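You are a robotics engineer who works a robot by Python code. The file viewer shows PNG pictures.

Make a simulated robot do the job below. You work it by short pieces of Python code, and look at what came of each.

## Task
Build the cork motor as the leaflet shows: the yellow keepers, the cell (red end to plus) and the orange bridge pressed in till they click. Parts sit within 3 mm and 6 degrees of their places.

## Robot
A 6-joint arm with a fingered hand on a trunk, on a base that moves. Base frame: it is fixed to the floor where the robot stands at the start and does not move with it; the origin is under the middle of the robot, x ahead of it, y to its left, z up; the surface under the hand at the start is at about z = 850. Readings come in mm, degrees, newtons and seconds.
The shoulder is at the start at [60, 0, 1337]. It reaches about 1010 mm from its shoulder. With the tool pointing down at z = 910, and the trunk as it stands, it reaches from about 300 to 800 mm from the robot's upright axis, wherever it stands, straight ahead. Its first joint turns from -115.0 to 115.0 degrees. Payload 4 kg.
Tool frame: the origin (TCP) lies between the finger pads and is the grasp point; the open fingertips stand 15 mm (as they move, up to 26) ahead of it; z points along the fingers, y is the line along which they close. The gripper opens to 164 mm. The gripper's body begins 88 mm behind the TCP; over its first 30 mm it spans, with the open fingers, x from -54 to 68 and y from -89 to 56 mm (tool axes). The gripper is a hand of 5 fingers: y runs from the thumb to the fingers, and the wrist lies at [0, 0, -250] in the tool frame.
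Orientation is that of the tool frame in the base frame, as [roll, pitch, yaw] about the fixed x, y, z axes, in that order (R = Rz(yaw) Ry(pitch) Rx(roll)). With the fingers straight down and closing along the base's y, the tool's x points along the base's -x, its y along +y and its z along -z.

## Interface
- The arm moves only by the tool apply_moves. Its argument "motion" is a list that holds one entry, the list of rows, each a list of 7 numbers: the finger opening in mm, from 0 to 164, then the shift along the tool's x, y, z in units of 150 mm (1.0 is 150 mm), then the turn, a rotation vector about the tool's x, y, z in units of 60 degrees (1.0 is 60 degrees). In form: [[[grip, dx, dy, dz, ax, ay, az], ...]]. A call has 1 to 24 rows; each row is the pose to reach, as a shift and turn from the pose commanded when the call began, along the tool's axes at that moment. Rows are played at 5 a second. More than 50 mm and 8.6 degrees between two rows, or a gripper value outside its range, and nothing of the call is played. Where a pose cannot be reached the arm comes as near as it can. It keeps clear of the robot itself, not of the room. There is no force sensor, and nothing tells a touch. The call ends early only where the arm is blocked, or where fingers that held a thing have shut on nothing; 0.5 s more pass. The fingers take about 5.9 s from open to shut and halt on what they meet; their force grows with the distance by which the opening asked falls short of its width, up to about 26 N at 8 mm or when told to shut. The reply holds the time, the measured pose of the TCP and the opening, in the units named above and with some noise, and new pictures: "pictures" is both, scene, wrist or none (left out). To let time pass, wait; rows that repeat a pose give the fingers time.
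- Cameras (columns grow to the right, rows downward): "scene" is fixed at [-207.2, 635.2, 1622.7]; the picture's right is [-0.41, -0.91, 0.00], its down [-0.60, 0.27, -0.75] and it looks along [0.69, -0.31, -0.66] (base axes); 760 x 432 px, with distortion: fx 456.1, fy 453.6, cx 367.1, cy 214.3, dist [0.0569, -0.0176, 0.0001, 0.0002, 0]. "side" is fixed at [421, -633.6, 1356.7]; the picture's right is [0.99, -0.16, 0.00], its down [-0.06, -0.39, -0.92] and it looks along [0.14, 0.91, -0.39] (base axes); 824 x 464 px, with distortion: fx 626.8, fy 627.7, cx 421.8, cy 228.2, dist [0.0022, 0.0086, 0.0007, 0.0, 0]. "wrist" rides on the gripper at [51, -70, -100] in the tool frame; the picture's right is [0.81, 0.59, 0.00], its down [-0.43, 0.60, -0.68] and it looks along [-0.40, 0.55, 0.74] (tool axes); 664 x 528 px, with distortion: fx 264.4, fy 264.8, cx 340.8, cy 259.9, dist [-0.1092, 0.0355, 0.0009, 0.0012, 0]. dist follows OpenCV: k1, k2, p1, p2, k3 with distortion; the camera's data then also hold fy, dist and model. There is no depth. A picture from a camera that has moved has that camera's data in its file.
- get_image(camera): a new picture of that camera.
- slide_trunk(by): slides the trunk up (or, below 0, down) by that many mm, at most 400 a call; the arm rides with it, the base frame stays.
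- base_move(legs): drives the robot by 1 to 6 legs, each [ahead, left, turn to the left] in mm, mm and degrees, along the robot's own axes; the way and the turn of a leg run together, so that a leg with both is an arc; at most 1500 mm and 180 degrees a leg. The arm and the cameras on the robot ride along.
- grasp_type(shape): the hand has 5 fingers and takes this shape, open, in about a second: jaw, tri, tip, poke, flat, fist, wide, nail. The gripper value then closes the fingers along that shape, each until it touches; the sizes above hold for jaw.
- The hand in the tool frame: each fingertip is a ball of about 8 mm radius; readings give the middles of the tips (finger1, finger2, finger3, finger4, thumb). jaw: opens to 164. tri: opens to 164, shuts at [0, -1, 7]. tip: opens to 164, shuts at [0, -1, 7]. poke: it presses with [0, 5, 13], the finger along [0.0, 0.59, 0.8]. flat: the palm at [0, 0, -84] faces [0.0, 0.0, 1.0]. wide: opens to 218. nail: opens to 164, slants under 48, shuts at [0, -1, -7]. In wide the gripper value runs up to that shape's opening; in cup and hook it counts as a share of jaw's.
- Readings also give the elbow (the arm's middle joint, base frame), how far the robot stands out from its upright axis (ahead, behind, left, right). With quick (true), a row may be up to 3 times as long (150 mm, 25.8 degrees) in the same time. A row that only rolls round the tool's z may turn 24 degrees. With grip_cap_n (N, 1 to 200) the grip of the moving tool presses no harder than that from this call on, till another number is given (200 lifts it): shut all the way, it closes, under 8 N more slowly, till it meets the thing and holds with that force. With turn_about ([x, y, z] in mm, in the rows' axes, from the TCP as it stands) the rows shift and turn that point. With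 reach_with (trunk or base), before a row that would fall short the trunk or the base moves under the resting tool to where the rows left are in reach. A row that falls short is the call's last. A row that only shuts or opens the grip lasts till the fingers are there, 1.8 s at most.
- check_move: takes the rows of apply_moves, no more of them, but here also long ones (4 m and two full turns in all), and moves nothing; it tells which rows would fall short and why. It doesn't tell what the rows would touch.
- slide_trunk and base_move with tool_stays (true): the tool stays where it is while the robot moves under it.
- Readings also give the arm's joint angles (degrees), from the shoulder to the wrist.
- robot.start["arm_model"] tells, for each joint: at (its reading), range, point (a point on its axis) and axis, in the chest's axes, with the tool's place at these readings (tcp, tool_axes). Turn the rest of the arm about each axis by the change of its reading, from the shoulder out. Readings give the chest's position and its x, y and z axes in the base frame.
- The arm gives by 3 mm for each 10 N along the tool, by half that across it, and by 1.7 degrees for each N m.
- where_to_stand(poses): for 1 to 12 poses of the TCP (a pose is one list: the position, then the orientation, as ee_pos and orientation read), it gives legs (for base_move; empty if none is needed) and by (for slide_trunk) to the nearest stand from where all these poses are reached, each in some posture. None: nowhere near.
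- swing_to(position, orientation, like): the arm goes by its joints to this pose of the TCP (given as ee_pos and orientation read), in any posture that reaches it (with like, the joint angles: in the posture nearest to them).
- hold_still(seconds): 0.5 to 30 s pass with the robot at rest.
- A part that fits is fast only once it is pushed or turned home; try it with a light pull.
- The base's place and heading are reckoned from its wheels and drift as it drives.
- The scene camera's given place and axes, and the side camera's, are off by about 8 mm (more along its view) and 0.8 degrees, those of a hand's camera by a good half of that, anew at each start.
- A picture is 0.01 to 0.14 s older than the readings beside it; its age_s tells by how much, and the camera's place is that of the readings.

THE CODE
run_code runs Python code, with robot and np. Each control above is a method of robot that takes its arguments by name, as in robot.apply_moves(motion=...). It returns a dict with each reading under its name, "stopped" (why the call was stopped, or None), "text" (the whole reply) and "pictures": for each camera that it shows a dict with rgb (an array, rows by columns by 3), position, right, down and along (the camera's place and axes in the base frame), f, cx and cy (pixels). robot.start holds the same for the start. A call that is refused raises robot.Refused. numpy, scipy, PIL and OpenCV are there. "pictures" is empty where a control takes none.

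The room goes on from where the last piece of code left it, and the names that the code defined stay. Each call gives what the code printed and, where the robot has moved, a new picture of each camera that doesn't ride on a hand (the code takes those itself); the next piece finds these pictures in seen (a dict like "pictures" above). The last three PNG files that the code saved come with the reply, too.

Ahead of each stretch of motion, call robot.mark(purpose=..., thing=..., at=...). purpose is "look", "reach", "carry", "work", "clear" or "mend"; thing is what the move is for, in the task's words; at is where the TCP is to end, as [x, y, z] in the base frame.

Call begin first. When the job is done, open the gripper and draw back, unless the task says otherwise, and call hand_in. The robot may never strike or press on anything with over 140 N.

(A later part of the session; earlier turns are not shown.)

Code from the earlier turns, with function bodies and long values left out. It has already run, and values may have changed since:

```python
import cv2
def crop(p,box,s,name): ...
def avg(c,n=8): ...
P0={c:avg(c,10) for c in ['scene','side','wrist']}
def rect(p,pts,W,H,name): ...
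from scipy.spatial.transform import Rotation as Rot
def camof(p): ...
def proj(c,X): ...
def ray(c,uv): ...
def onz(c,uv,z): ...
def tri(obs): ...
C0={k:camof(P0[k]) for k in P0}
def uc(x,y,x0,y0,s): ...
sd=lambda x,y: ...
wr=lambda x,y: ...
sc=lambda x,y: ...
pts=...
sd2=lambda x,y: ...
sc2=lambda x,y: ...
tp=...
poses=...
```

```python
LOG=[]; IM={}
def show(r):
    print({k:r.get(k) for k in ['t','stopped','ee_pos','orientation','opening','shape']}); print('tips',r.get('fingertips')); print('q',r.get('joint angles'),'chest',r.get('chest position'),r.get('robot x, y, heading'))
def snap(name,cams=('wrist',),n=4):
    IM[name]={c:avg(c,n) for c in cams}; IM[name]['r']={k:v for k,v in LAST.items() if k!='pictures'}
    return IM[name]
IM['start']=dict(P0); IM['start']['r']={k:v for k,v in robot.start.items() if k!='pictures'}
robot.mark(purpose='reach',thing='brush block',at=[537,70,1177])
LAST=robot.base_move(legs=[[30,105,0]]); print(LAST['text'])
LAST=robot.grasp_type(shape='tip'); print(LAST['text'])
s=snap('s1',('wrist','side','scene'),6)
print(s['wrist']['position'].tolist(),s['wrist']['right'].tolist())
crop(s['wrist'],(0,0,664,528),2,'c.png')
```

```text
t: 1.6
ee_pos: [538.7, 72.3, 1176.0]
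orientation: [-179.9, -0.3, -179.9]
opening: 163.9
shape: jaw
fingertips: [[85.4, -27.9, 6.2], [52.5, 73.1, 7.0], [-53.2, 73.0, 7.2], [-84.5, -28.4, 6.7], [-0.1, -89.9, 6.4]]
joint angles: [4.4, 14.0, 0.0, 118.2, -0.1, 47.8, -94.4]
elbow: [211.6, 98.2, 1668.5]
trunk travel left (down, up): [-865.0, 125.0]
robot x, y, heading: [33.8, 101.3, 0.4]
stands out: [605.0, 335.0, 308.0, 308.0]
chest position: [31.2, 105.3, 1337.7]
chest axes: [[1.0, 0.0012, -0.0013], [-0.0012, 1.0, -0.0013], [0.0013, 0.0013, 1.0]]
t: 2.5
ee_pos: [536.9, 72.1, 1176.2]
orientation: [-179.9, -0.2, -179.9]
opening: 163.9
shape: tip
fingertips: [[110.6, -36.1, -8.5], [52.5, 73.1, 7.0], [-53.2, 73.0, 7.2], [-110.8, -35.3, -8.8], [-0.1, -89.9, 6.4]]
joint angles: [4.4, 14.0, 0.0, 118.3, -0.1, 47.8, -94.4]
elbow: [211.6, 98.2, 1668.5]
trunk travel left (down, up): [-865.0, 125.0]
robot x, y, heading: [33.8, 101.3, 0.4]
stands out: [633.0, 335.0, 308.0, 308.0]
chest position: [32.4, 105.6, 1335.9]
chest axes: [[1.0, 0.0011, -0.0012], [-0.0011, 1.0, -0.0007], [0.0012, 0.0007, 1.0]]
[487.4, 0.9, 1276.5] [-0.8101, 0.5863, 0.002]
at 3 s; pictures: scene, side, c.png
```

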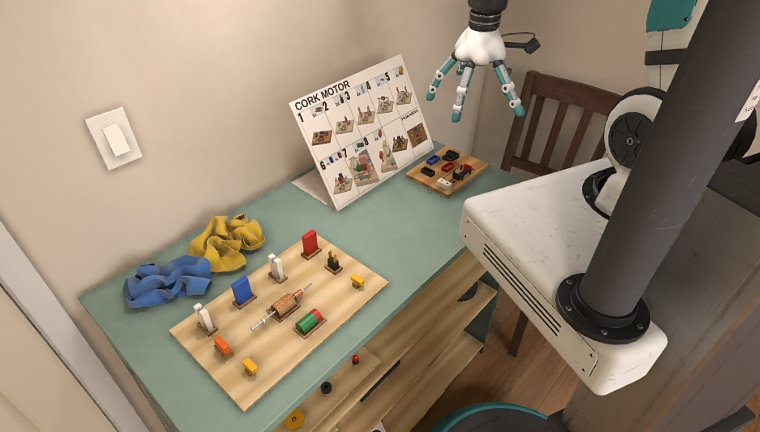

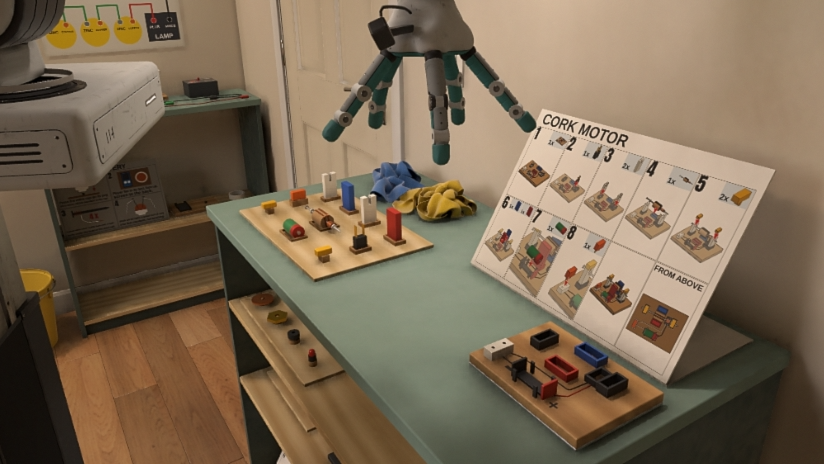

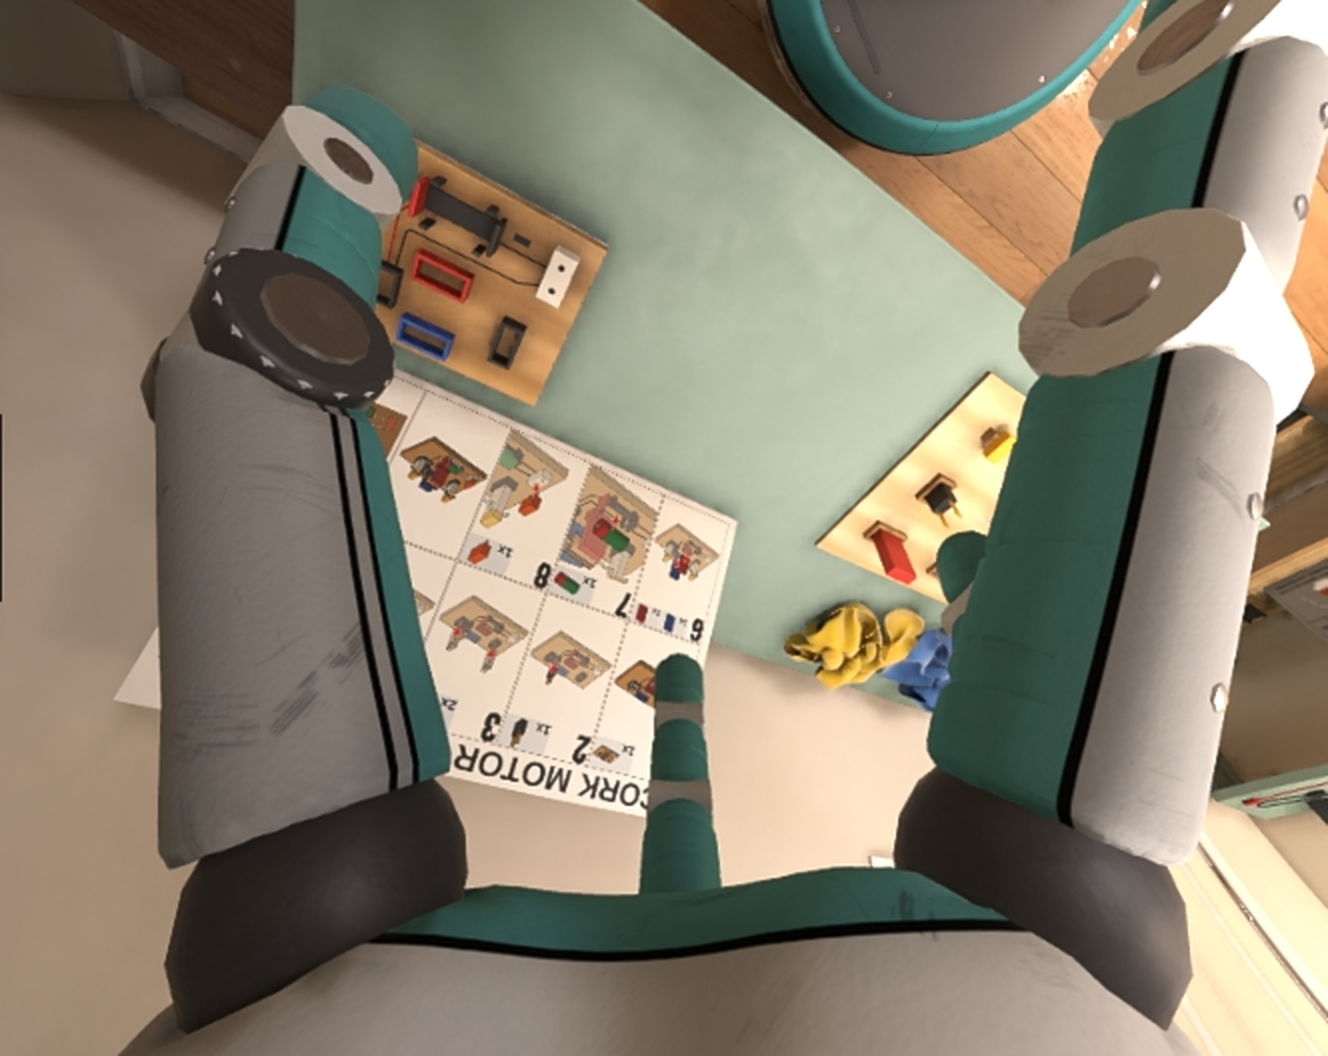

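```python
crop(IM['s1']['wrist'],(180,60,380,270),6,'a.png')
crop(IM['s1']['wrist'],(400,175,530,310),9,'b.png')
crop(IM['s1']['side'],(300,160,420,265),11,'c.png')
U=np.array([-np.sin(np.radians(23)),np.cos(np.radians(23)),0]); V=np.array([U[1],-U[0],0])
def vu(X): X=np.atleast_2d(X); return np.c_[X@V,X@U,X[:,2]]
for k,(a,b) in {'red':([(593,350),(672,313),(831,418),(752,462)],[(735,678),(703,751),(527,675),(553,598)]),
 'blue':([(801,258),(873,225),(1037,326),(962,366)],[(652,864),(620,928),(457,858),(483,792)]),
 'sL':([(491,190),(630,130),(695,170),(555,229)],[(832,818),(776,929),(845,959),(905,848)]),
 'sR':([(950,497),(1098,434),(1181,484),(1036,551)],[(299,582),(258,708),(339,742),(383,617)]),
 'sB':([(871,452),(987,399)],[(393,628),(358,722)]),
 'white':([(166,257),(318,196),(377,238),(223,302)],[(1114,631),(1034,773),(959,739),(1036,595)]),
 'board':([(68,305),(632,77),(1425,580),(818,908)],[(1205,590),(922,1060),(118,720),(272,120)])}.items():
    for p,q in zip(a,b):
        X,e=tri([(C0['side'],sd(*p)),(C0['wrist'],wr(*q))]); print(k,vu(X)[0],e)
```

```text
red [ 629.02 -260.55  887.89] [[0.5, -0.3], [0.3, -0.3]]
red [ 648.76 -260.08  888.5 ] [[0.5, -0.3], [0.3, -0.3]]
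red [ 650.05 -299.21  888.6 ] [[0.4, -0.3], [0.3, -0.3]]
red [ 630.55 -300.08  887.4 ] [[0.6, -0.4], [0.4, -0.4]]
blue [ 681.99 -259.61  888.64] [[0.6, -0.4], [0.3, -0.4]]
blue [ 700.83 -259.94  890.01] [[0.9, -0.7], [0.5, -0.6]]
blue [ 702.79 -298.74  888.76] [[0.5, -0.4], [0.3, -0.4]]
blue [ 683.84 -298.77  887.1 ] [[0.6, -0.5], [0.4, -0.4]]
sL [ 633.43 -230.45  906.56] [[3.0, -1.9], [1.9, -2.1]]
sL [ 666.4  -230.42  908.03] [[2.1, -1.5], [1.3, -1.5]]
sL [ 700.61 -209.69  872.61] [[-1.2, 0.8], [-0.7, 0.8]]
sL [ 663.52 -210.19  872.26] [[-1.0, 0.6], [-0.6, 0.6]]
sR [ 635.44 -342.69  907.43] [[2.9, -2.1], [1.8, -2.0]]
sR [ 668.87 -343.55  907.37] [[2.2, -1.7], [1.3, -1.6]]
sR [ 701.16 -333.37  874.05] [[-1.3, 1.0], [-0.7, 0.8]]
sR [ 664.93 -332.95  874.02] [[-1.2, 0.8], [-0.7, 0.8]]
sB [ 637.5  -323.77  904.34] [[3.2, -2.3], [2.0, -2.3]]
sB [ 662.96 -324.59  905.39] [[2.4, -1.8], [1.4, -1.7]]
white [ 578.82 -197.56  889.66] [[0.3, -0.1], [0.2, -0.2]]
white [ 616.83 -196.37  889.72] [[0.6, -0.3], [0.4, -0.4]]
white [ 617.08 -213.85  890.01] [[0.7, -0.4], [0.4, -0.4]]
white [ 579.36 -214.78  889.57] [[0.5, -0.2], [0.3, -0.3]]
board [ 568.11 -182.49  874.24] [[0.6, -0.2], [0.4, -0.3]]
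board [ 712.55 -181.17  877.4 ] [[0.4, -0.3], [0.2, -0.3]]
board [ 713.69 -377.47  878.9 ] [[0.4, -0.3], [0.2, -0.2]]
board [ 570.   -378.69  875.94] [[0.6, -0.3], [0.4, -0.4]]
at 3 s; pictures: a.png, b.png, c.png
```

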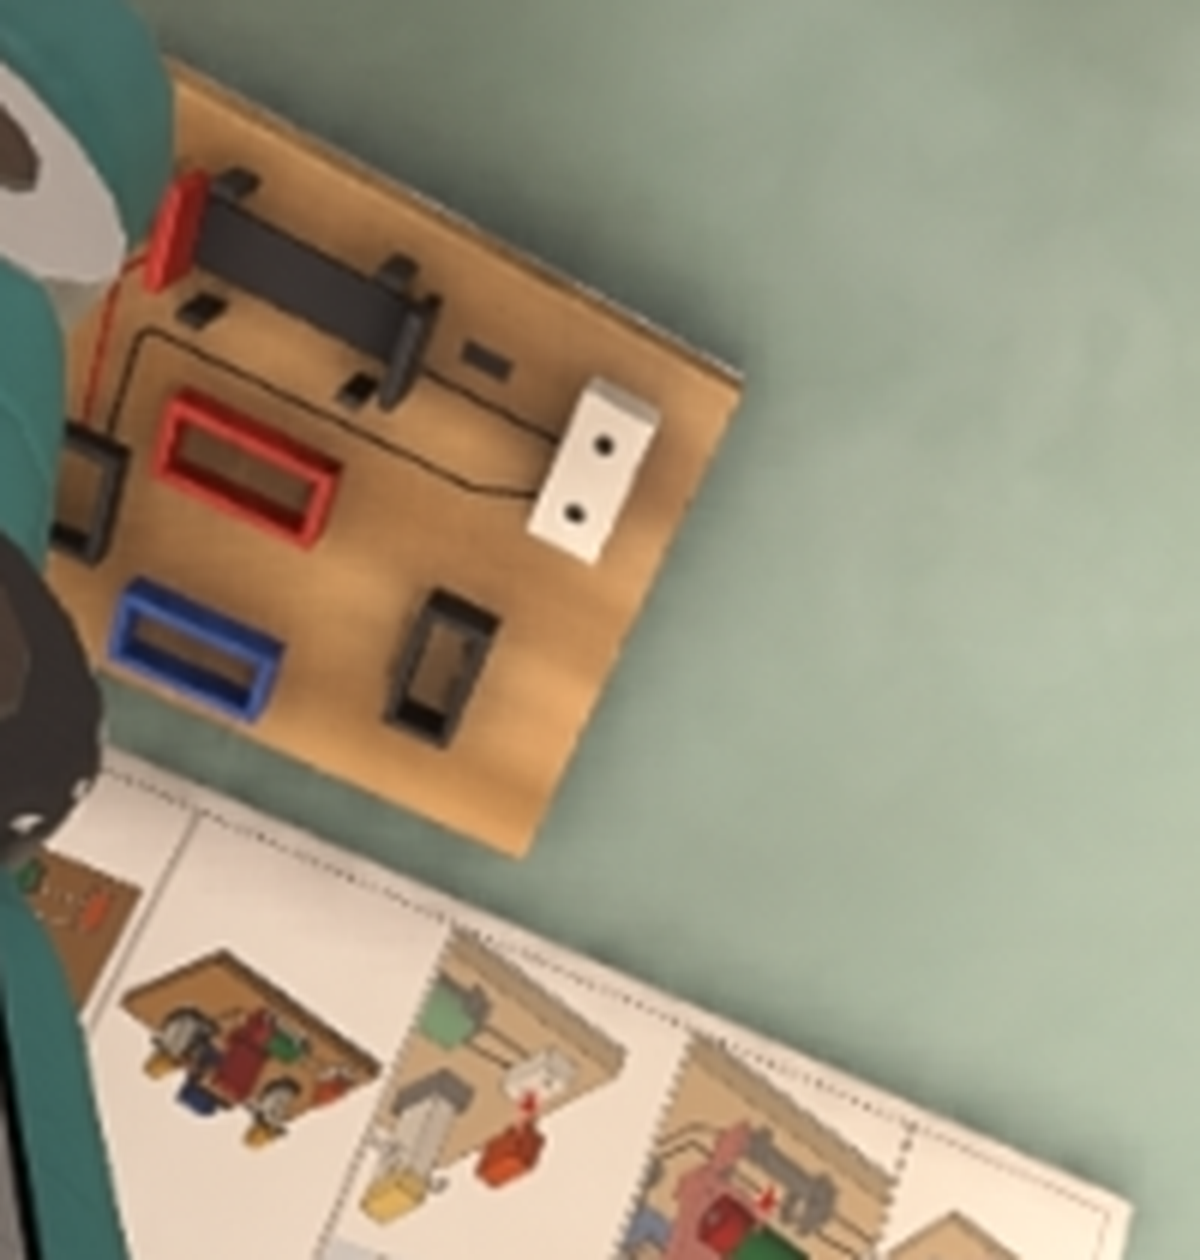

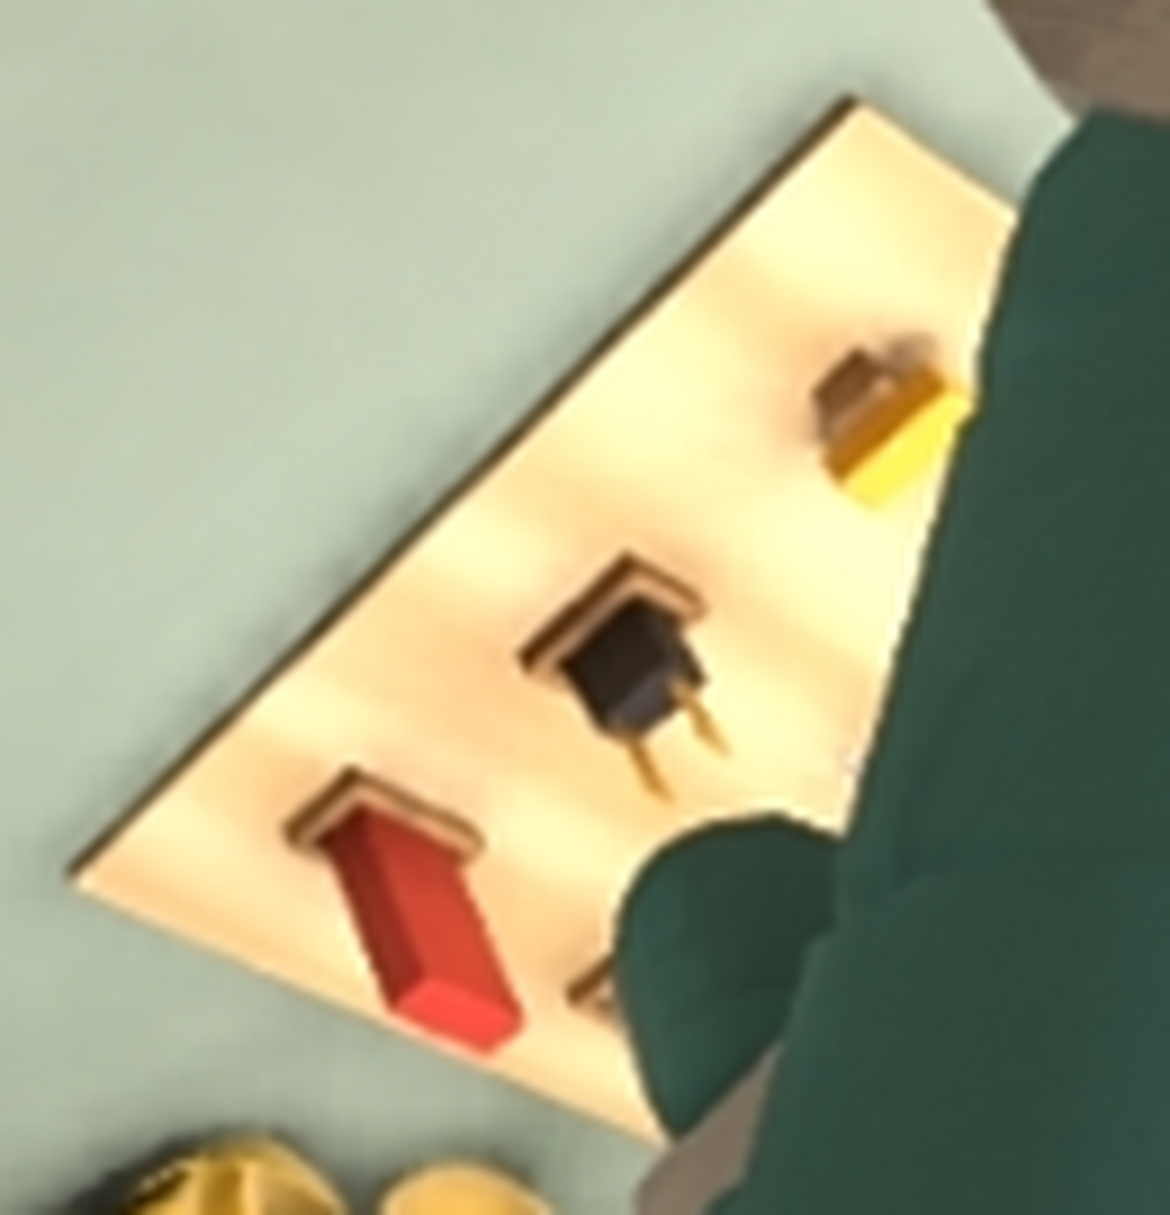

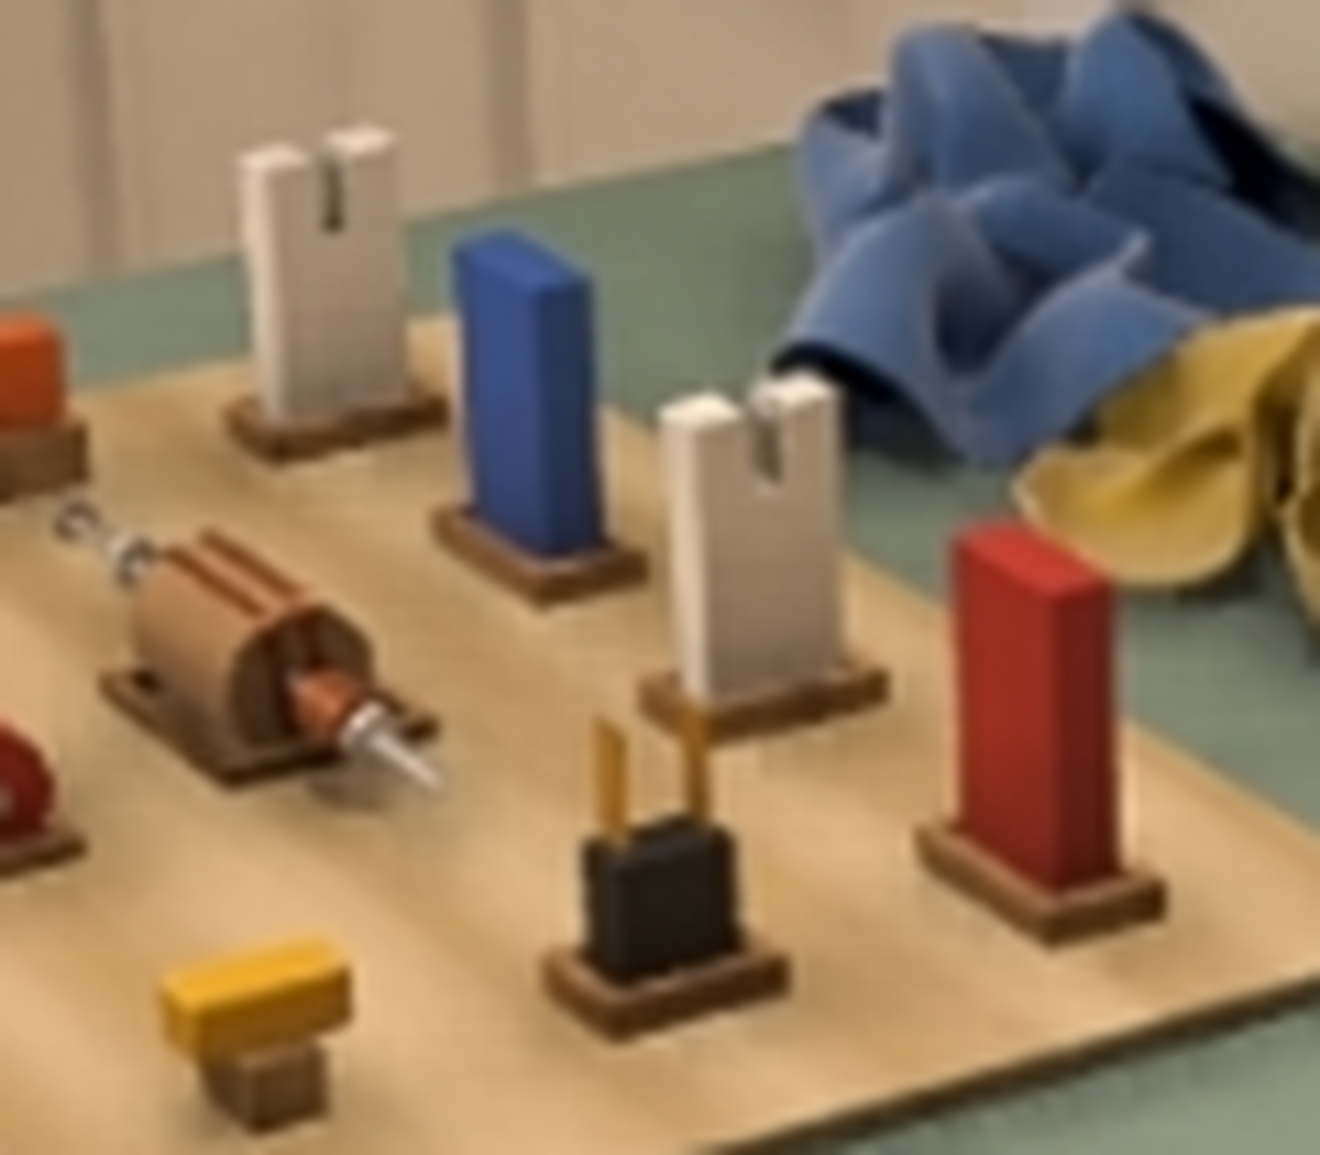

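```python
RW=np.c_[V,U,[0,0,1]]   # table frame (v,u,z) -> base
def Rori(o): return Rot.from_euler('xyz',o,degrees=True).as_matrix()
R113=RW.T@Rori([180,0,113])
def Rw(yaw=0,av=0,au=0): return Rot.from_rotvec(np.radians([av,au,0])).as_matrix()@Rot.from_euler('z',yaw,degrees=True).as_matrix()@R113
CMD=dict(p=RW.T@np.array([537.5,71.5,1176.5]),R=RW.T@Rori([180,0,180]),g=164.)
def camW(p):
    c=camof(p); c['R']=RW.T@c['R']; c['t']=RW.T@c['t']; return c
def play(poses,**kw):
    global LAST
    rows=[]
    for p,R,g in poses:
        d=CMD['R'].T@(np.array(p,float)-CMD['p'])/150; a=np.degrees(Rot.from_matrix(CMD['R'].T@R).as_rotvec())/60
        rows.append([float(g),*map(float,d),*map(float,a)])
    r=robot.apply_moves(motion=[rows],**kw); LAST=r
    CMD.update(p=np.array(poses[-1][0],float),R=poses[-1][1],g=poses[-1][2])
    pm=RW.T@np.array(r['ee_pos']); Rm=RW.T@Rori(r['orientation'])
    LOG.append(dict(cmd=dict(CMD),pm=pm,Rm=Rm,r={k:v for k,v in r.items() if k!='pictures'}))
    print('t',r['t'],'rows',len(rows),'stop',r['stopped'],'cmd',CMD['p'],'meas-cmd',pm-CMD['p'],'rot',np.degrees(Rot.from_matrix(Rm@CMD['R'].T).as_rotvec()),'open',r['opening'])
    print('  tips',r['fingertips'])
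    if r['stopped']: print(r['text'])
    return r
def path(wps,R=None,g=None,vmax=46,acc=14,rad=40,v0=0,v1=0):
    pts=[CMD['p']]+[np.array(w,float) for w in wps]; dense=[pts[0]]
    for i in range(1,len(pts)-1):
        a,b,c=pts[i-1],pts[i],pts[i+1]; la,lc=np.linalg.norm(a-b),np.linalg.norm(c-b)
        p0=b+(a-b)*min(rad,la*.5)/la; p2=b+(c-b)*min(rad*2,lc*.5)/lc
        if abs((c-b)[2])>0.8*lc: p0=b+(a-b)*min(rad*2,la*.5)/la; p2=b+(c-b)*min(rad,lc*.5)/lc
        for t in np.linspace(0,1,20): dense.append((1-t)**2*p0+2*t*(1-t)*b+t*t*p2)
    dense.append(pts[-1]); dense=np.array(dense); s=np.r_[0,np.cumsum(np.linalg.norm(np.diff(dense,axis=0),axis=1))]; L=s[-1]
    R=CMD['R'] if R is None else R; g=CMD['g'] if g is None else g
    rv=Rot.from_matrix(R@CMD['R'].T).as_rotvec(); ang=np.degrees(np.linalg.norm(rv))
    for n in range(1,200):
        k=np.arange(n); st=np.minimum(vmax,np.minimum(v0+acc*(k+.7),v1+acc*(n-k-.5)))
        if st.sum()>=L and ang*st.max()/st.sum()<8.3: break
    f=np.cumsum(st)/st.sum()
    return [(np.array([np.interp(x*L,s,dense[:,j]) for j in range(3)]) if L>1e-6 else pts[-1],Rot.from_rotvec(rv*x).as_matrix()@CMD['R'],g) for x in f]
def snap(name,cams=('wrist','side'),n=4):
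    IM[name]={c:avg(c,n) for c in cams}; IM[name]['r']={k:v for k,v in LAST.items() if k!='pictures'}; IM[name]['cmd']=dict(CMD)
    c=camW(IM[name]['wrist']); print('  cam in cmd frame',CMD['R'].T@(c['t']-CMD['p']),np.degrees(Rot.from_matrix(CMD['R'].T@c['R']@RC0.T).as_rotvec()))
    return IM[name]
RC0=Rori([180,0,180]).T@C0['wrist']['R']
IM['s1']['cmd']=dict(CMD); IM['start']['cmd']=dict(p=RW.T@np.array([507.5,-34,1176.5]),R=CMD['R'],g=164.)
print(CMD['p'], vu([464.28,424.6,885]))
robot.mark(purpose='reach',thing='brush block',at=(RW@[595,209,885]).tolist())
play(path([[585,195,1050]],R=Rw(),g=46))
s=snap('a1',('wrist','side','scene'))
crop(s['wrist'],(0,0,664,528),2,'c.png')
```

```text
[ 522.71 -144.2  1176.5 ] [[593.28 209.44 885.  ]]
t 6.0 rows 12 stop None cmd [ 585.  195. 1050.] meas-cmd [-0.19 -1.2   2.6 ] rot [-0.   0.1  0.2] open 45.2
  tips [[112.8, -37.7, -10.9], [18.4, 25.0, 6.8], [-18.0, 25.2, 7.3], [-114.0, -36.9, -10.6], [0.5, -30.8, 6.7]]
  cam in cmd frame [  50.3   -69.04 -101.9 ] [-0.08 -0.03 -0.33]
at 6 s; pictures: scene, side, c.png
```

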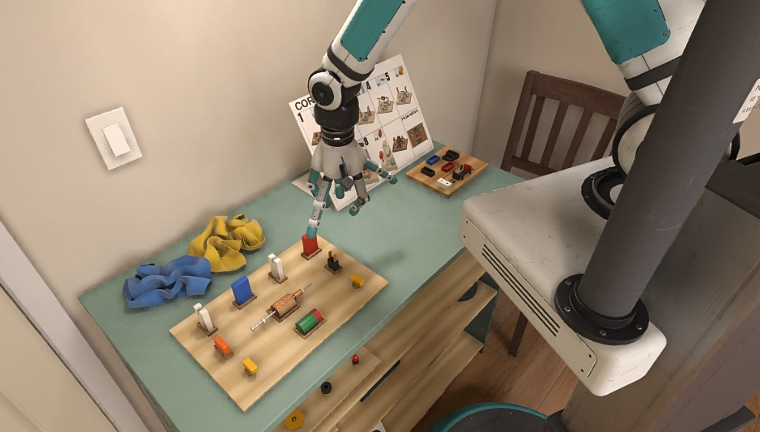

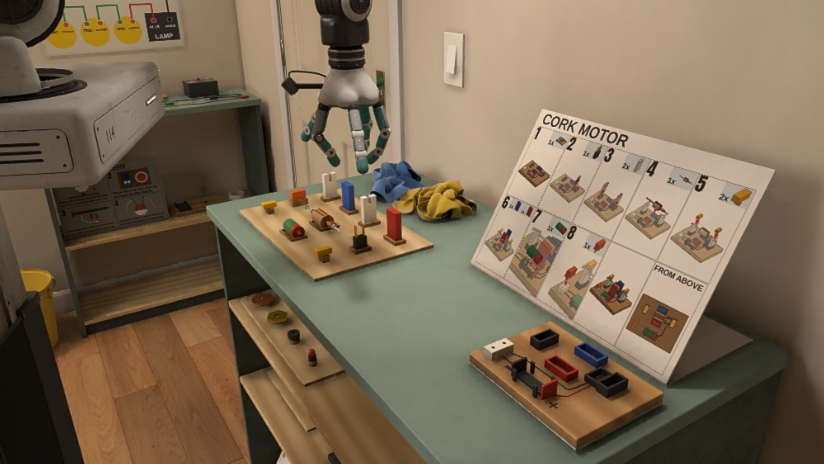

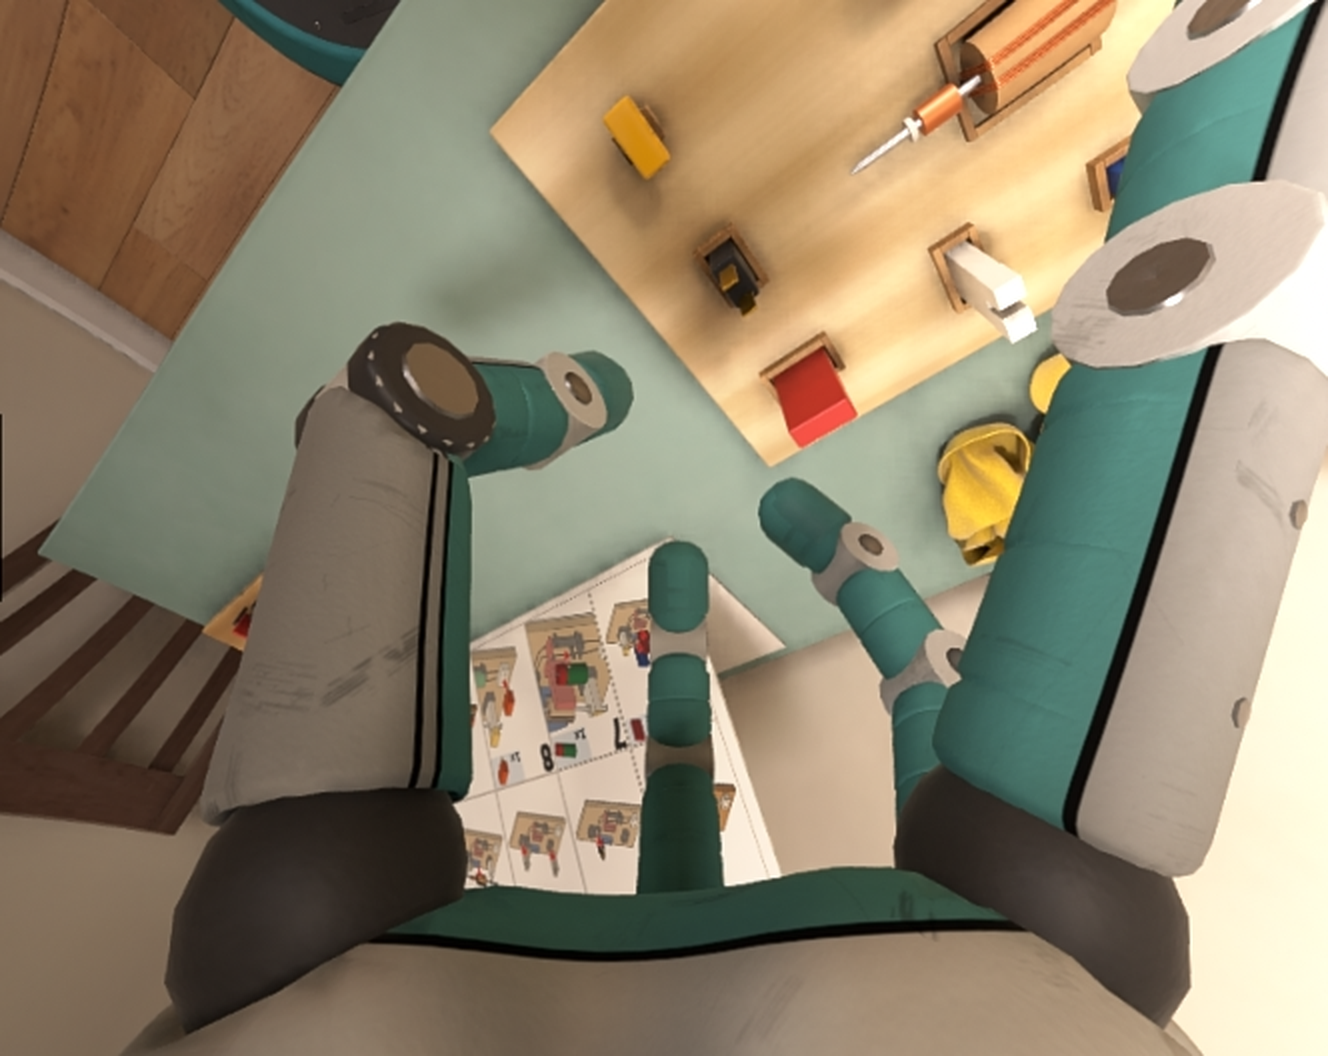

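```python
cT=dict(C0['wrist']); cT['R']=RC0; cT['t']=np.array([51,-70,-100.])
def onplane(c,uv,n,d):
    r=ray(c,uv); n=np.array(n,float); s=(d-c['t']@n)/(r@n); return c['t']+r*s[:,None]
h=lambda x,y:[x/2-.5,y/2-.5]
print('open thumb',onplane(cT,[h(313,317),h(351,162)],[1,0,0],10))
print('46 thumb',onplane(cT,[h(441,381),h(574,384)],[1,0,0],10))
n2=np.array([.809,-.588,0]); e2=np.array([.588,.809,0])
X=onplane(cT,[h(870,544),h(953,660)],n2,10); print('f2',X@e2,X[:,2])
n1=np.array([-.309,-.951,0]); e1=np.array([.951,-.309,0])
X=onplane(cT,[h(1160,277),h(1222,12)],n1,10); print('f1',X@e1,X[:,2])
print(proj(cT,LAST['fingertips'])*2+1)
crop(IM['a1']['side'],(270,40,420,185),8,'a.png')
crop(IM['a1']['wrist'],(235,0,580,250),4.5,'b.png')
```

```text
open thumb [[ 10.   -76.87 -49.44]
 [ 10.   -88.98 -19.59]]
46 thumb [[ 10.   -63.38 -42.86]
 [ 10.   -45.68 -17.23]]
f2 [45.23 56.68] [ -9.29 -40.34]
f1 [ 83.78 104.7 ] [-54.91 -29.84]
[[1284.12  -69.16]
 [ 790.96  515.18]
 [ 683.38  567.67]
 [ 302.77  624.18]
 [ 605.02  403.18]]
at 6 s; pictures: a.png, b.png
```

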